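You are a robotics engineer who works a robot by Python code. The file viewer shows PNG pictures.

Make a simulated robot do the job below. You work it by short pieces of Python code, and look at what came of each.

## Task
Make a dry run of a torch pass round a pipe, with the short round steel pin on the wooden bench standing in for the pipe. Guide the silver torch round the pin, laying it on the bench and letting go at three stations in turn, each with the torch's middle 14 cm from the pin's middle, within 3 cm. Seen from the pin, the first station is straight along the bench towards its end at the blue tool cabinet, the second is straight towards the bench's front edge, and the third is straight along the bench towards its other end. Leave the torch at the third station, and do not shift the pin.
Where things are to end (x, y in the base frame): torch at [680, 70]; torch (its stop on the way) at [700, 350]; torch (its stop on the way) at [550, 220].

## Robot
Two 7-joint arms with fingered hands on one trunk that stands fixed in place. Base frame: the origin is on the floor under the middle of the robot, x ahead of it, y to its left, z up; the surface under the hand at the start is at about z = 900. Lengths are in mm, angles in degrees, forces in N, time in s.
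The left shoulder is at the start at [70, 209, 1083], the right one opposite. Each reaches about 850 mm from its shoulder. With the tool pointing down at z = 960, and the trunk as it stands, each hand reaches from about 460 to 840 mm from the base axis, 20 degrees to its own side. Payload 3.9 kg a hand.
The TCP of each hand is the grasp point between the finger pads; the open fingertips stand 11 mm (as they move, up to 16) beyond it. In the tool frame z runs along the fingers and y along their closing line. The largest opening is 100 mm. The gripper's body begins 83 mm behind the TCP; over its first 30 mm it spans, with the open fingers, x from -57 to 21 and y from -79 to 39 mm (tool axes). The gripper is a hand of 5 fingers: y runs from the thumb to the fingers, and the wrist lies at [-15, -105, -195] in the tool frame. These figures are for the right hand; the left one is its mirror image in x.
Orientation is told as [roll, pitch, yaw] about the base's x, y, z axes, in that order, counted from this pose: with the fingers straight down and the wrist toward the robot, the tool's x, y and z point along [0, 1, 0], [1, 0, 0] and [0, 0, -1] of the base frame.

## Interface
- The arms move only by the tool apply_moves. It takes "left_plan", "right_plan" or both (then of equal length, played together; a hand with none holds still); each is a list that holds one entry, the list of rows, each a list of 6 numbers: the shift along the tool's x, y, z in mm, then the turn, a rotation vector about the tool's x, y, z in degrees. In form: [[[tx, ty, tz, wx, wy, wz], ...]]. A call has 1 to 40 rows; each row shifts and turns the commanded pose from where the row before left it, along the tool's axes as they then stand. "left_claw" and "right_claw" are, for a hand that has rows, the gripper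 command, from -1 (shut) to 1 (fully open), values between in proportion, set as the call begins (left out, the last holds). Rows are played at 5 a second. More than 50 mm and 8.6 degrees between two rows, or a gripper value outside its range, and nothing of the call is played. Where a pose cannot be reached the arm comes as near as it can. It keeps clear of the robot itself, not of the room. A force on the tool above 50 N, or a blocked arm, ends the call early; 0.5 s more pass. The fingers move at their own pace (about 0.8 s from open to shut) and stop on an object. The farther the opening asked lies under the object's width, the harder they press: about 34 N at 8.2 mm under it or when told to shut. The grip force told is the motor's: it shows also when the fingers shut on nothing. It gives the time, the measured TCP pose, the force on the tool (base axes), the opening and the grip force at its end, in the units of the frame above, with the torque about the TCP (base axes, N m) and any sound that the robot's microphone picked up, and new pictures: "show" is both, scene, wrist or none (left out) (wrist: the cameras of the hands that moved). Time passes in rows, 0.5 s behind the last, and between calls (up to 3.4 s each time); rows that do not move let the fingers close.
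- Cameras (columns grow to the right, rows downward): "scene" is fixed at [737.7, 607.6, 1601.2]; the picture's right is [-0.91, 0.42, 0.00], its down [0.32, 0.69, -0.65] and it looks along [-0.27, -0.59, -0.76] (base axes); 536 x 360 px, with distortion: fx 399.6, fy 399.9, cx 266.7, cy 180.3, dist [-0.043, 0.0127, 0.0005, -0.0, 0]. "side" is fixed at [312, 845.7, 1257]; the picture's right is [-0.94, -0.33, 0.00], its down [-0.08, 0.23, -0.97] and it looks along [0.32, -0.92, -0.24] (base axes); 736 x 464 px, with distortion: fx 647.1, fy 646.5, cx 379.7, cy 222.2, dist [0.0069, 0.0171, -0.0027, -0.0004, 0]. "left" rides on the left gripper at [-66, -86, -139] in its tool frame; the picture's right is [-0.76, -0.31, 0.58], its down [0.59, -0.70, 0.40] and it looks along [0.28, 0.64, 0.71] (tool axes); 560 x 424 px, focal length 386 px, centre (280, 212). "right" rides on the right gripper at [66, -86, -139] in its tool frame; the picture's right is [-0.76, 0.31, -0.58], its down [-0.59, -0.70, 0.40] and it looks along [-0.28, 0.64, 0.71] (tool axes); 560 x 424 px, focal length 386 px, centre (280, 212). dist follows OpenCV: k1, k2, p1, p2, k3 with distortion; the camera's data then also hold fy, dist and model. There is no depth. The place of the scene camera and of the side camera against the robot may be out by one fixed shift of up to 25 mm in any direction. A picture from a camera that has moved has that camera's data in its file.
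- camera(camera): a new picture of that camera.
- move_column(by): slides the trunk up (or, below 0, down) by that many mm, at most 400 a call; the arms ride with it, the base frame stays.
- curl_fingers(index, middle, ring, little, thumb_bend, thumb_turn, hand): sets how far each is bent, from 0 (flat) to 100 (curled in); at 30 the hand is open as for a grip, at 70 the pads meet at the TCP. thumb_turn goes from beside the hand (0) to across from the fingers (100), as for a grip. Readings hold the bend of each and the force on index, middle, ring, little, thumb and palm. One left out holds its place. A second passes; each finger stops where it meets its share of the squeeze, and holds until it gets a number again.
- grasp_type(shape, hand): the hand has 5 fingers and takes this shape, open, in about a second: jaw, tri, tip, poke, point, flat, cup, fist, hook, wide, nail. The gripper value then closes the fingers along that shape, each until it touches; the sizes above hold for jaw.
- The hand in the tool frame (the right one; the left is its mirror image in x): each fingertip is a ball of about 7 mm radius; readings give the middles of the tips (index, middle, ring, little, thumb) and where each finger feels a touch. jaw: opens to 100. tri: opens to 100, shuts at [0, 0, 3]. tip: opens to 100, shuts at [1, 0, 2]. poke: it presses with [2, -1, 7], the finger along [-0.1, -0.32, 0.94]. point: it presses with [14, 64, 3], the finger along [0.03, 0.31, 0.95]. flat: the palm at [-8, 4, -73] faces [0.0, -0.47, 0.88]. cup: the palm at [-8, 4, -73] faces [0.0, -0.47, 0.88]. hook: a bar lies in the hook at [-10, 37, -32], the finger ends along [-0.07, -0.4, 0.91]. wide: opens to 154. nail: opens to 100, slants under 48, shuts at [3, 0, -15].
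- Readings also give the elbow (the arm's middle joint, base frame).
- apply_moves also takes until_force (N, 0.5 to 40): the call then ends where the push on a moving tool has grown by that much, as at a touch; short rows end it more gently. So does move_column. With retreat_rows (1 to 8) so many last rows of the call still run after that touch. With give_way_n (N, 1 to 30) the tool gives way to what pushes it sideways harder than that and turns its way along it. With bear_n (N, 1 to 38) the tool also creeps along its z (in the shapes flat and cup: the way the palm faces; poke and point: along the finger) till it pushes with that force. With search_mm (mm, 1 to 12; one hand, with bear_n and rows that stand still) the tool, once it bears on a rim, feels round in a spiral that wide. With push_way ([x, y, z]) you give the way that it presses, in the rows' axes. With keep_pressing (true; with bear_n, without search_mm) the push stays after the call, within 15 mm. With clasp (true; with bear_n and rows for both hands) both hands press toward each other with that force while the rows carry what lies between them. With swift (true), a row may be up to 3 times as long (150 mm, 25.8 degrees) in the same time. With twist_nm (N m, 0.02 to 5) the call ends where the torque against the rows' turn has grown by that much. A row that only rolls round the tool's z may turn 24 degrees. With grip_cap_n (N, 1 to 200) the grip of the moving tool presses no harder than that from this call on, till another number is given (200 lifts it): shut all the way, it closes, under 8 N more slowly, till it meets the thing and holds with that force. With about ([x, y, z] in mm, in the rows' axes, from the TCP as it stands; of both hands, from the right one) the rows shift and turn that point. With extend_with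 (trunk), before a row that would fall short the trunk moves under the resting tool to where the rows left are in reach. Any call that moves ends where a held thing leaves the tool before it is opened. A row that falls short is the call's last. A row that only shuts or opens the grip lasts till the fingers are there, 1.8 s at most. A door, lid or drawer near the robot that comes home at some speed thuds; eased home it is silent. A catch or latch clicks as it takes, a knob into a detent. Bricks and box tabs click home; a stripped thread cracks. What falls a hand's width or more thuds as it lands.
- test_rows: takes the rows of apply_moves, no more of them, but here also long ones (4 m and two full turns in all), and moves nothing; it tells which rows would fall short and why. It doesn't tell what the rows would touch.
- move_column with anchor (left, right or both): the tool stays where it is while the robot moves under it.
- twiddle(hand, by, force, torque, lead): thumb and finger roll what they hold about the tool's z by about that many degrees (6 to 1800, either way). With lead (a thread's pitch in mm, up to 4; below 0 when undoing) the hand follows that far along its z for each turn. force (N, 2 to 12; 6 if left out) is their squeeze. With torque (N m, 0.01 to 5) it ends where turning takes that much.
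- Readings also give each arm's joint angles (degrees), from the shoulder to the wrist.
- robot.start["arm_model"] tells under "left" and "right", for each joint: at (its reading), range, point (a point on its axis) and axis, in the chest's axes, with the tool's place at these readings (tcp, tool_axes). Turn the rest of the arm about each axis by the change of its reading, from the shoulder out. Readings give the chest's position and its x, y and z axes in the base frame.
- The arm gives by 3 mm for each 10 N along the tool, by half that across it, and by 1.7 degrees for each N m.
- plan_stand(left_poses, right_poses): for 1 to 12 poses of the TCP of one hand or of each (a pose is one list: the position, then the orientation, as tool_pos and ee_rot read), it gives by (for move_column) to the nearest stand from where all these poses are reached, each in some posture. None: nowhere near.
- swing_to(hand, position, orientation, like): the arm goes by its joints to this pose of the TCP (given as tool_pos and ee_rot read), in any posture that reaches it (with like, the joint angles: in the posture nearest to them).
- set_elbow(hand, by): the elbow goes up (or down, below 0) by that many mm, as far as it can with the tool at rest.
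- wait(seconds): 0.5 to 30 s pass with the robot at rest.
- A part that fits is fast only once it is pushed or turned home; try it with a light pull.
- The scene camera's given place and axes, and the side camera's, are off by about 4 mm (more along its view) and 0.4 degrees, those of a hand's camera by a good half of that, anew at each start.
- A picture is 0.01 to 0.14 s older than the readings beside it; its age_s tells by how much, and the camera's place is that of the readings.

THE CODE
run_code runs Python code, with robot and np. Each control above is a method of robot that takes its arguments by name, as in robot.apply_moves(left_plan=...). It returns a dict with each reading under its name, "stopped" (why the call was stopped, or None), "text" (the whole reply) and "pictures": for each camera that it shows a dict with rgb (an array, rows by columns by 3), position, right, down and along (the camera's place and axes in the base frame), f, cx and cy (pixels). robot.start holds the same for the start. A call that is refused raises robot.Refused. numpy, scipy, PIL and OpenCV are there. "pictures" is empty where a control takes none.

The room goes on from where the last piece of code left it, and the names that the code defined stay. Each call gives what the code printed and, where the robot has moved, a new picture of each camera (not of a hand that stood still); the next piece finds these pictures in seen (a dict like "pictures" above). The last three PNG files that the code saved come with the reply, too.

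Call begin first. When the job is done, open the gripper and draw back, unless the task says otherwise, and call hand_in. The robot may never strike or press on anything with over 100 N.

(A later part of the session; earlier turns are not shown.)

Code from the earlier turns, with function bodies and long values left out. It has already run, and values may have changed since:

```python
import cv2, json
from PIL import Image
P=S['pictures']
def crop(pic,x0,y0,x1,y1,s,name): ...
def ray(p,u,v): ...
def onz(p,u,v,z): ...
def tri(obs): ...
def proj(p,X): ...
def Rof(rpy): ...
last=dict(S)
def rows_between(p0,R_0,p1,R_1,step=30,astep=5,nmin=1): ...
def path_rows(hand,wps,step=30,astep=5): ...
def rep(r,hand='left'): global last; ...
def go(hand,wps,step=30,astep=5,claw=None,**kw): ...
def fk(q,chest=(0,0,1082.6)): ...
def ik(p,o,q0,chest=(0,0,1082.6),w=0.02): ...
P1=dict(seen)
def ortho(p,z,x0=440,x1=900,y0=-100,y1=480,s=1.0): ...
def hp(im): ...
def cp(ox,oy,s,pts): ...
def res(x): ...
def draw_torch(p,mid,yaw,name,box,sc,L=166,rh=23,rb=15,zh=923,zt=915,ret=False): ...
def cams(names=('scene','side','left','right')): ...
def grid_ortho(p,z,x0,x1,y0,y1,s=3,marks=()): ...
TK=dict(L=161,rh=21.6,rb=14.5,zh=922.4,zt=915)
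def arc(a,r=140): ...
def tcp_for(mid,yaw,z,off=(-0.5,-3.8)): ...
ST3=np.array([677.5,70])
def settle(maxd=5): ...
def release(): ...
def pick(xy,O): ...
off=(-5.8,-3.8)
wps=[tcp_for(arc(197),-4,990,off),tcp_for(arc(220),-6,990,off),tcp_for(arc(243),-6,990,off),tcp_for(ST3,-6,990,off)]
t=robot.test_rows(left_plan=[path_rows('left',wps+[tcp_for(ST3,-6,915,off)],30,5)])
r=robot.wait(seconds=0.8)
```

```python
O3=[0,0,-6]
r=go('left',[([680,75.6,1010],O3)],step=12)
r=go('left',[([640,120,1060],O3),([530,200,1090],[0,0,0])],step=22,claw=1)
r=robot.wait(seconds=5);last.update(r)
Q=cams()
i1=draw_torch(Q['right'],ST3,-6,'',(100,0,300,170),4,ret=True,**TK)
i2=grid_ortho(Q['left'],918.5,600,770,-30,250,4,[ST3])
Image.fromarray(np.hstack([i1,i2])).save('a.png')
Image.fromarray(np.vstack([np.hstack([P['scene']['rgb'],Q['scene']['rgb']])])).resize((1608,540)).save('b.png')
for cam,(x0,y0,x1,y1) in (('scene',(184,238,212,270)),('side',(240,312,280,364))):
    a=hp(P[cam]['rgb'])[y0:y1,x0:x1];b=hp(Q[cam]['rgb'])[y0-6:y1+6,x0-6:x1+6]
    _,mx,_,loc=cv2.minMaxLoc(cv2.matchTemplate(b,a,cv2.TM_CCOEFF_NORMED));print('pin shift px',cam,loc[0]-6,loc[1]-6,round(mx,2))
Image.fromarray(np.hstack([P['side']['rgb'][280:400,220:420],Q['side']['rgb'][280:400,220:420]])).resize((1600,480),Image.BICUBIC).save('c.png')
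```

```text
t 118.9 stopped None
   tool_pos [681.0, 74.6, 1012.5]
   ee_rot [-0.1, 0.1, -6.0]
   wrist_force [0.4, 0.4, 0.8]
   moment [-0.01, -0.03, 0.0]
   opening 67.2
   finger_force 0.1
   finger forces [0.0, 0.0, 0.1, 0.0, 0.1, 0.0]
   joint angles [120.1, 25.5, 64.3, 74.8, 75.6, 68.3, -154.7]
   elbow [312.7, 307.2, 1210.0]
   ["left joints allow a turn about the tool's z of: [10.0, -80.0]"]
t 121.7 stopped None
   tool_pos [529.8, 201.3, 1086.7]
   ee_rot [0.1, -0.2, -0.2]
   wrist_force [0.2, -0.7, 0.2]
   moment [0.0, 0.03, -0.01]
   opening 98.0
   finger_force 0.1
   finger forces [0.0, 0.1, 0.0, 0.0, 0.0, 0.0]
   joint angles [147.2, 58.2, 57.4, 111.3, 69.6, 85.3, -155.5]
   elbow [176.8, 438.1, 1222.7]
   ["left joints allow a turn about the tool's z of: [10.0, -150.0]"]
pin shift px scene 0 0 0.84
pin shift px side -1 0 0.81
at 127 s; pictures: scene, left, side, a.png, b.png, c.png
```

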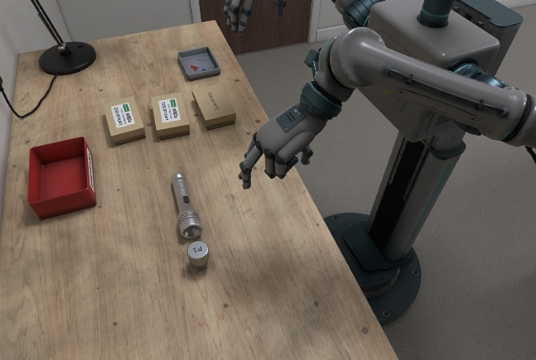

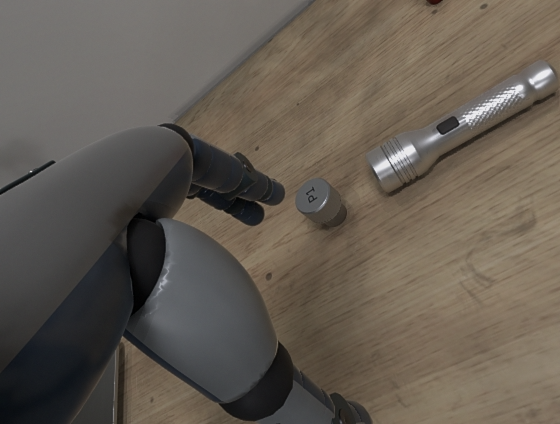

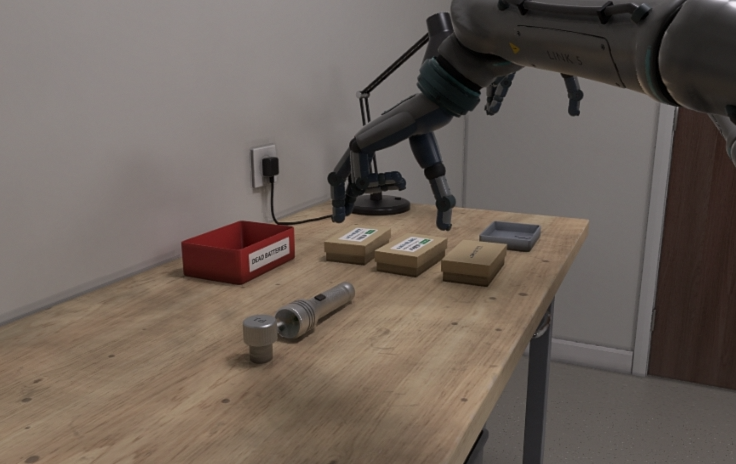

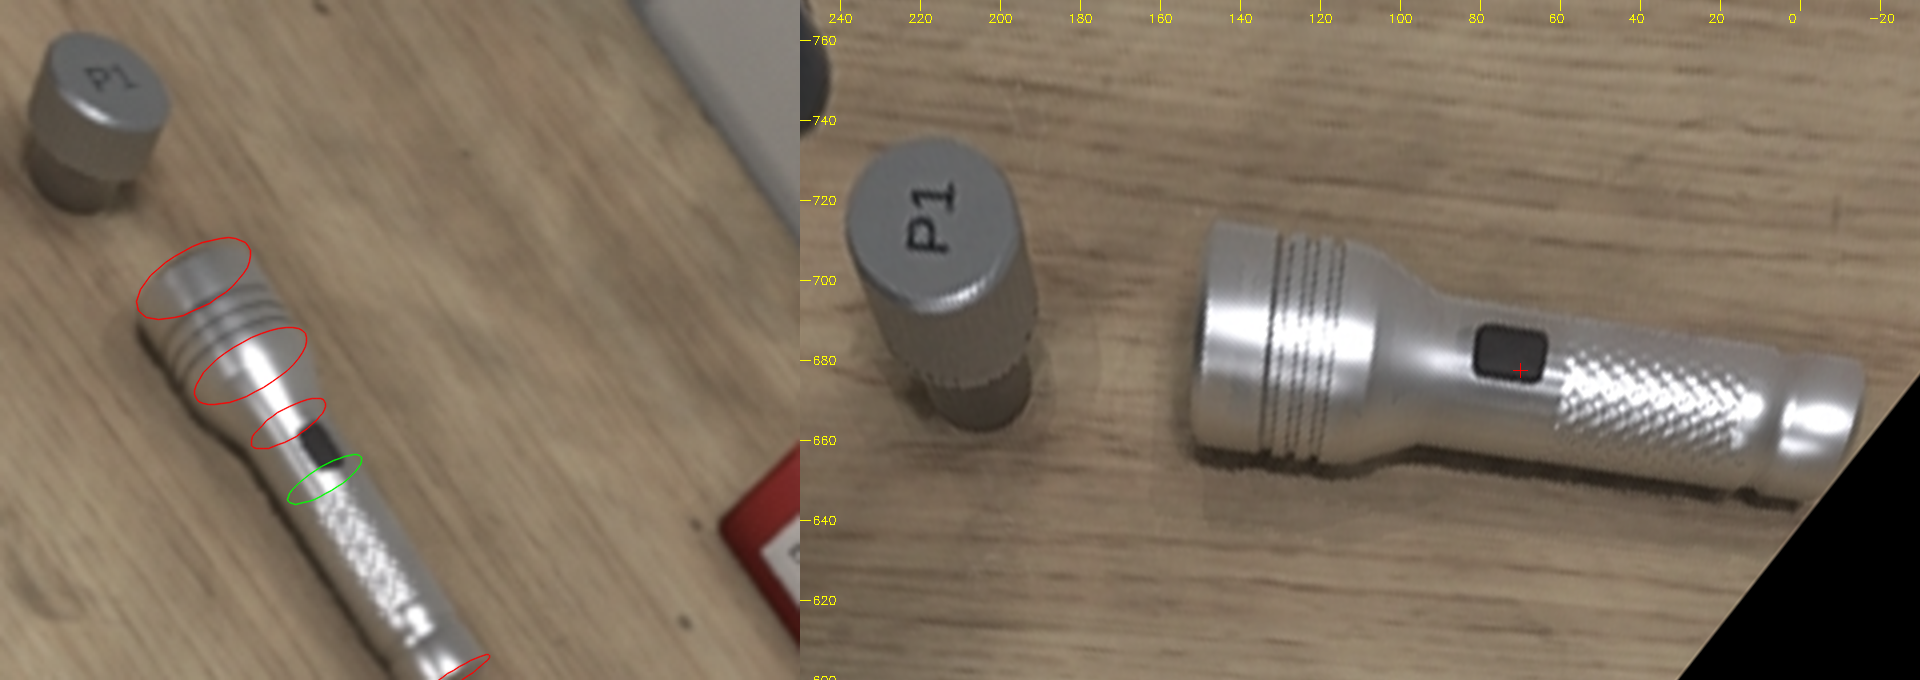

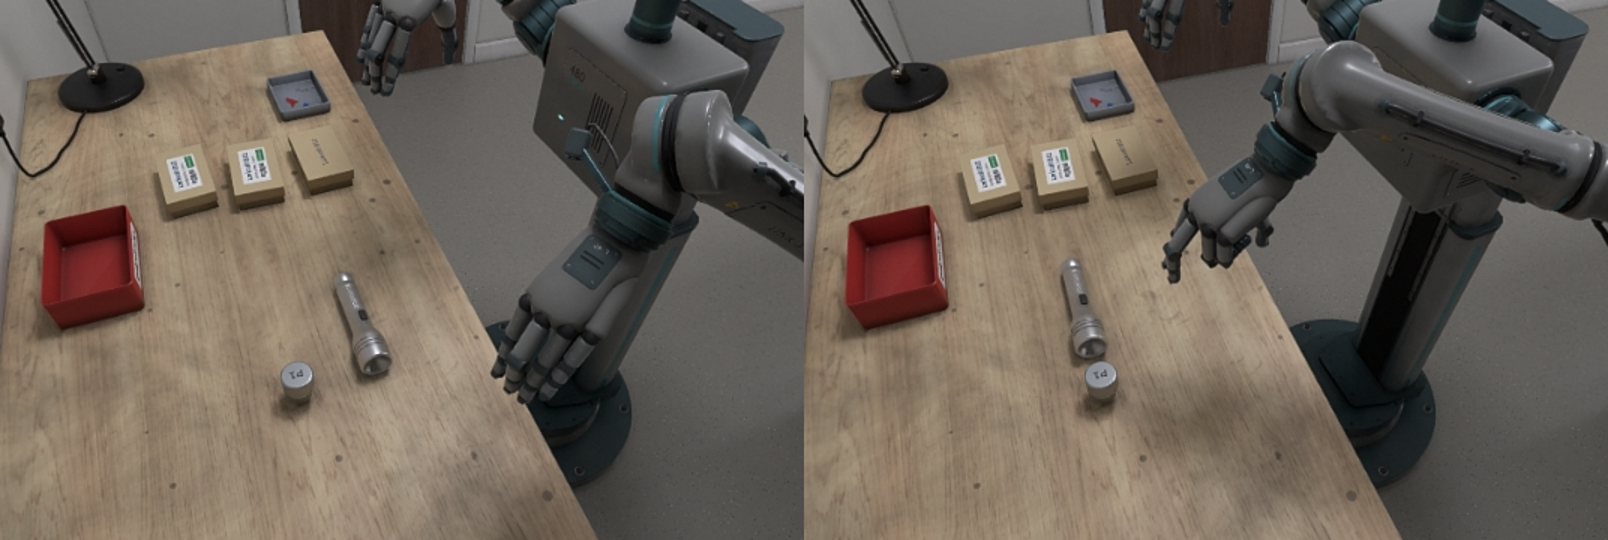

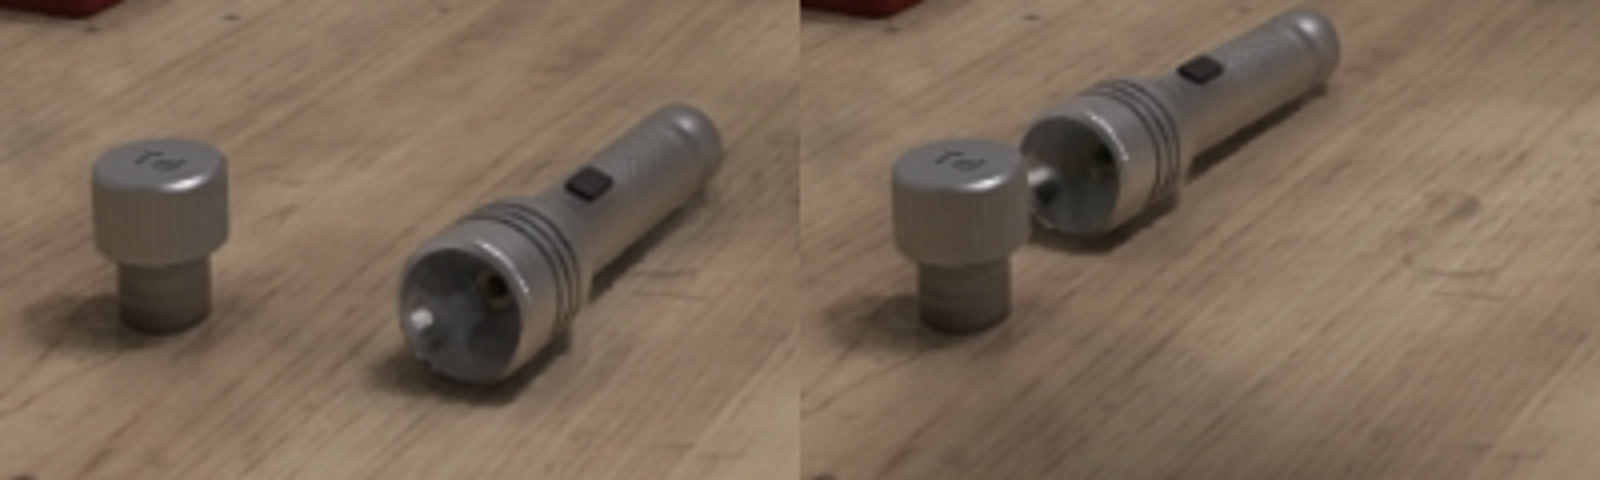

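```python
r=go('left',[([480,330,1105],[0,0,17])],step=22)
r=robot.wait(seconds=10);last.update(r)
F=cams(('right','scene','side'))
a=hp(Q['right']['rgb'])[55:175,130:230];b=hp(F['right']['rgb'])[45:185,120:240]
_,mx,_,loc=cv2.minMaxLoc(cv2.matchTemplate(b,a,cv2.TM_CCOEFF_NORMED));print('torch shift px',loc[0]-10,loc[1]-10,round(mx,2))
a=hp(P1['right']['rgb'])[5:58,103:146];b=hp(F['right']['rgb'])[0:63,98:151]
_,mx,_,loc=cv2.minMaxLoc(cv2.matchTemplate(b,a,cv2.TM_CCOEFF_NORMED));print('pin shift px',loc[0]-5,loc[1]-5,round(mx,2))
draw_torch(F['right'],[676,68],-6,'a.png',(90,0,290,200),4,**TK)
```

```text
t 128.5 stopped None
   tool_pos [481.3, 330.8, 1106.2]
   ee_rot [-0.2, 0.1, 16.9]
   wrist_force [0.1, -1.0, 0.1]
   moment [0.02, 0.03, -0.02]
   opening 98.0
   finger_force 0.0
   finger forces [0.0, 0.0, 0.0, 0.0, 0.0, 0.1]
   joint angles [156.6, 77.5, 55.7, 114.9, 51.2, 108.6, -165.3]
   elbow [121.3, 489.0, 1159.9]
   ["left joints allow a turn about the tool's z of: [10.0, -150.0]"]
torch shift px 0 0 0.95
pin shift px 0 0 0.97
at 138 s; pictures: scene, left, side, a.png
```

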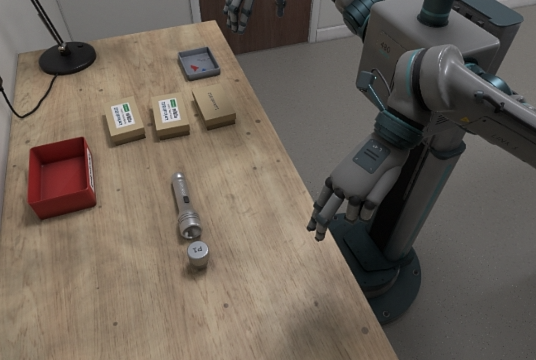

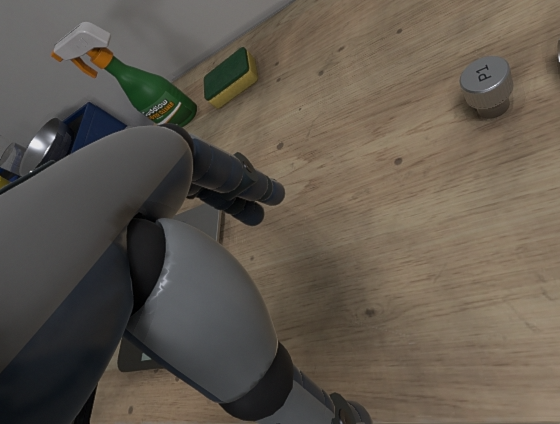

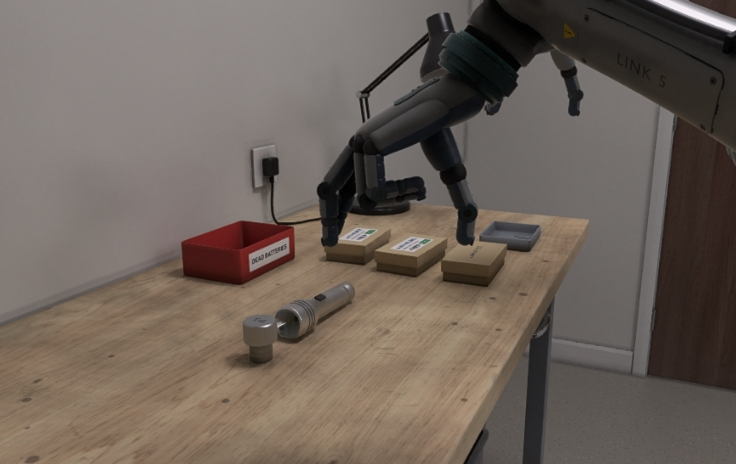

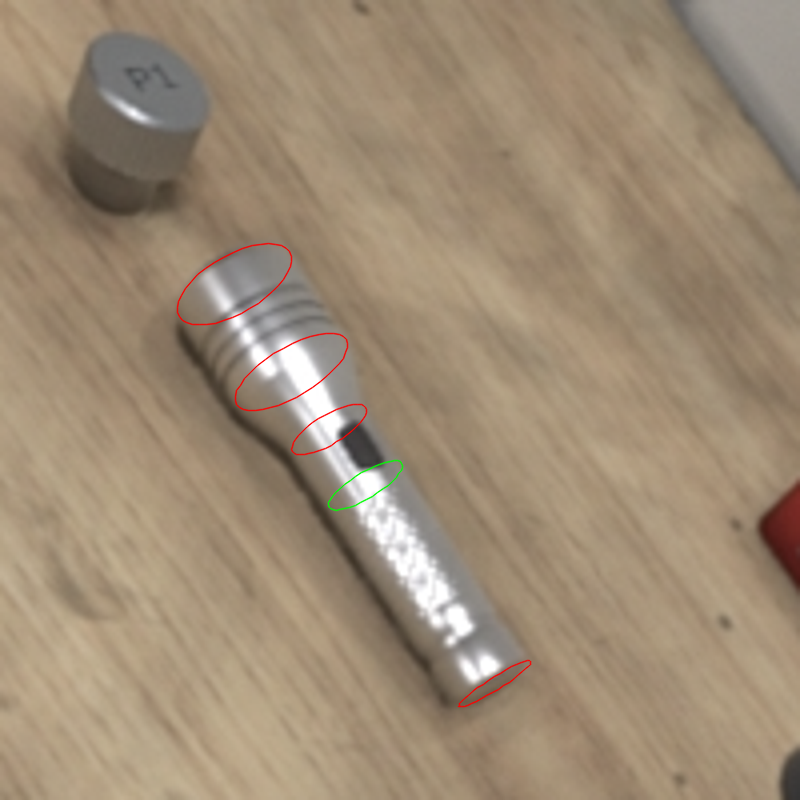

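Request:
hand_in()

```text
Handed in.
```

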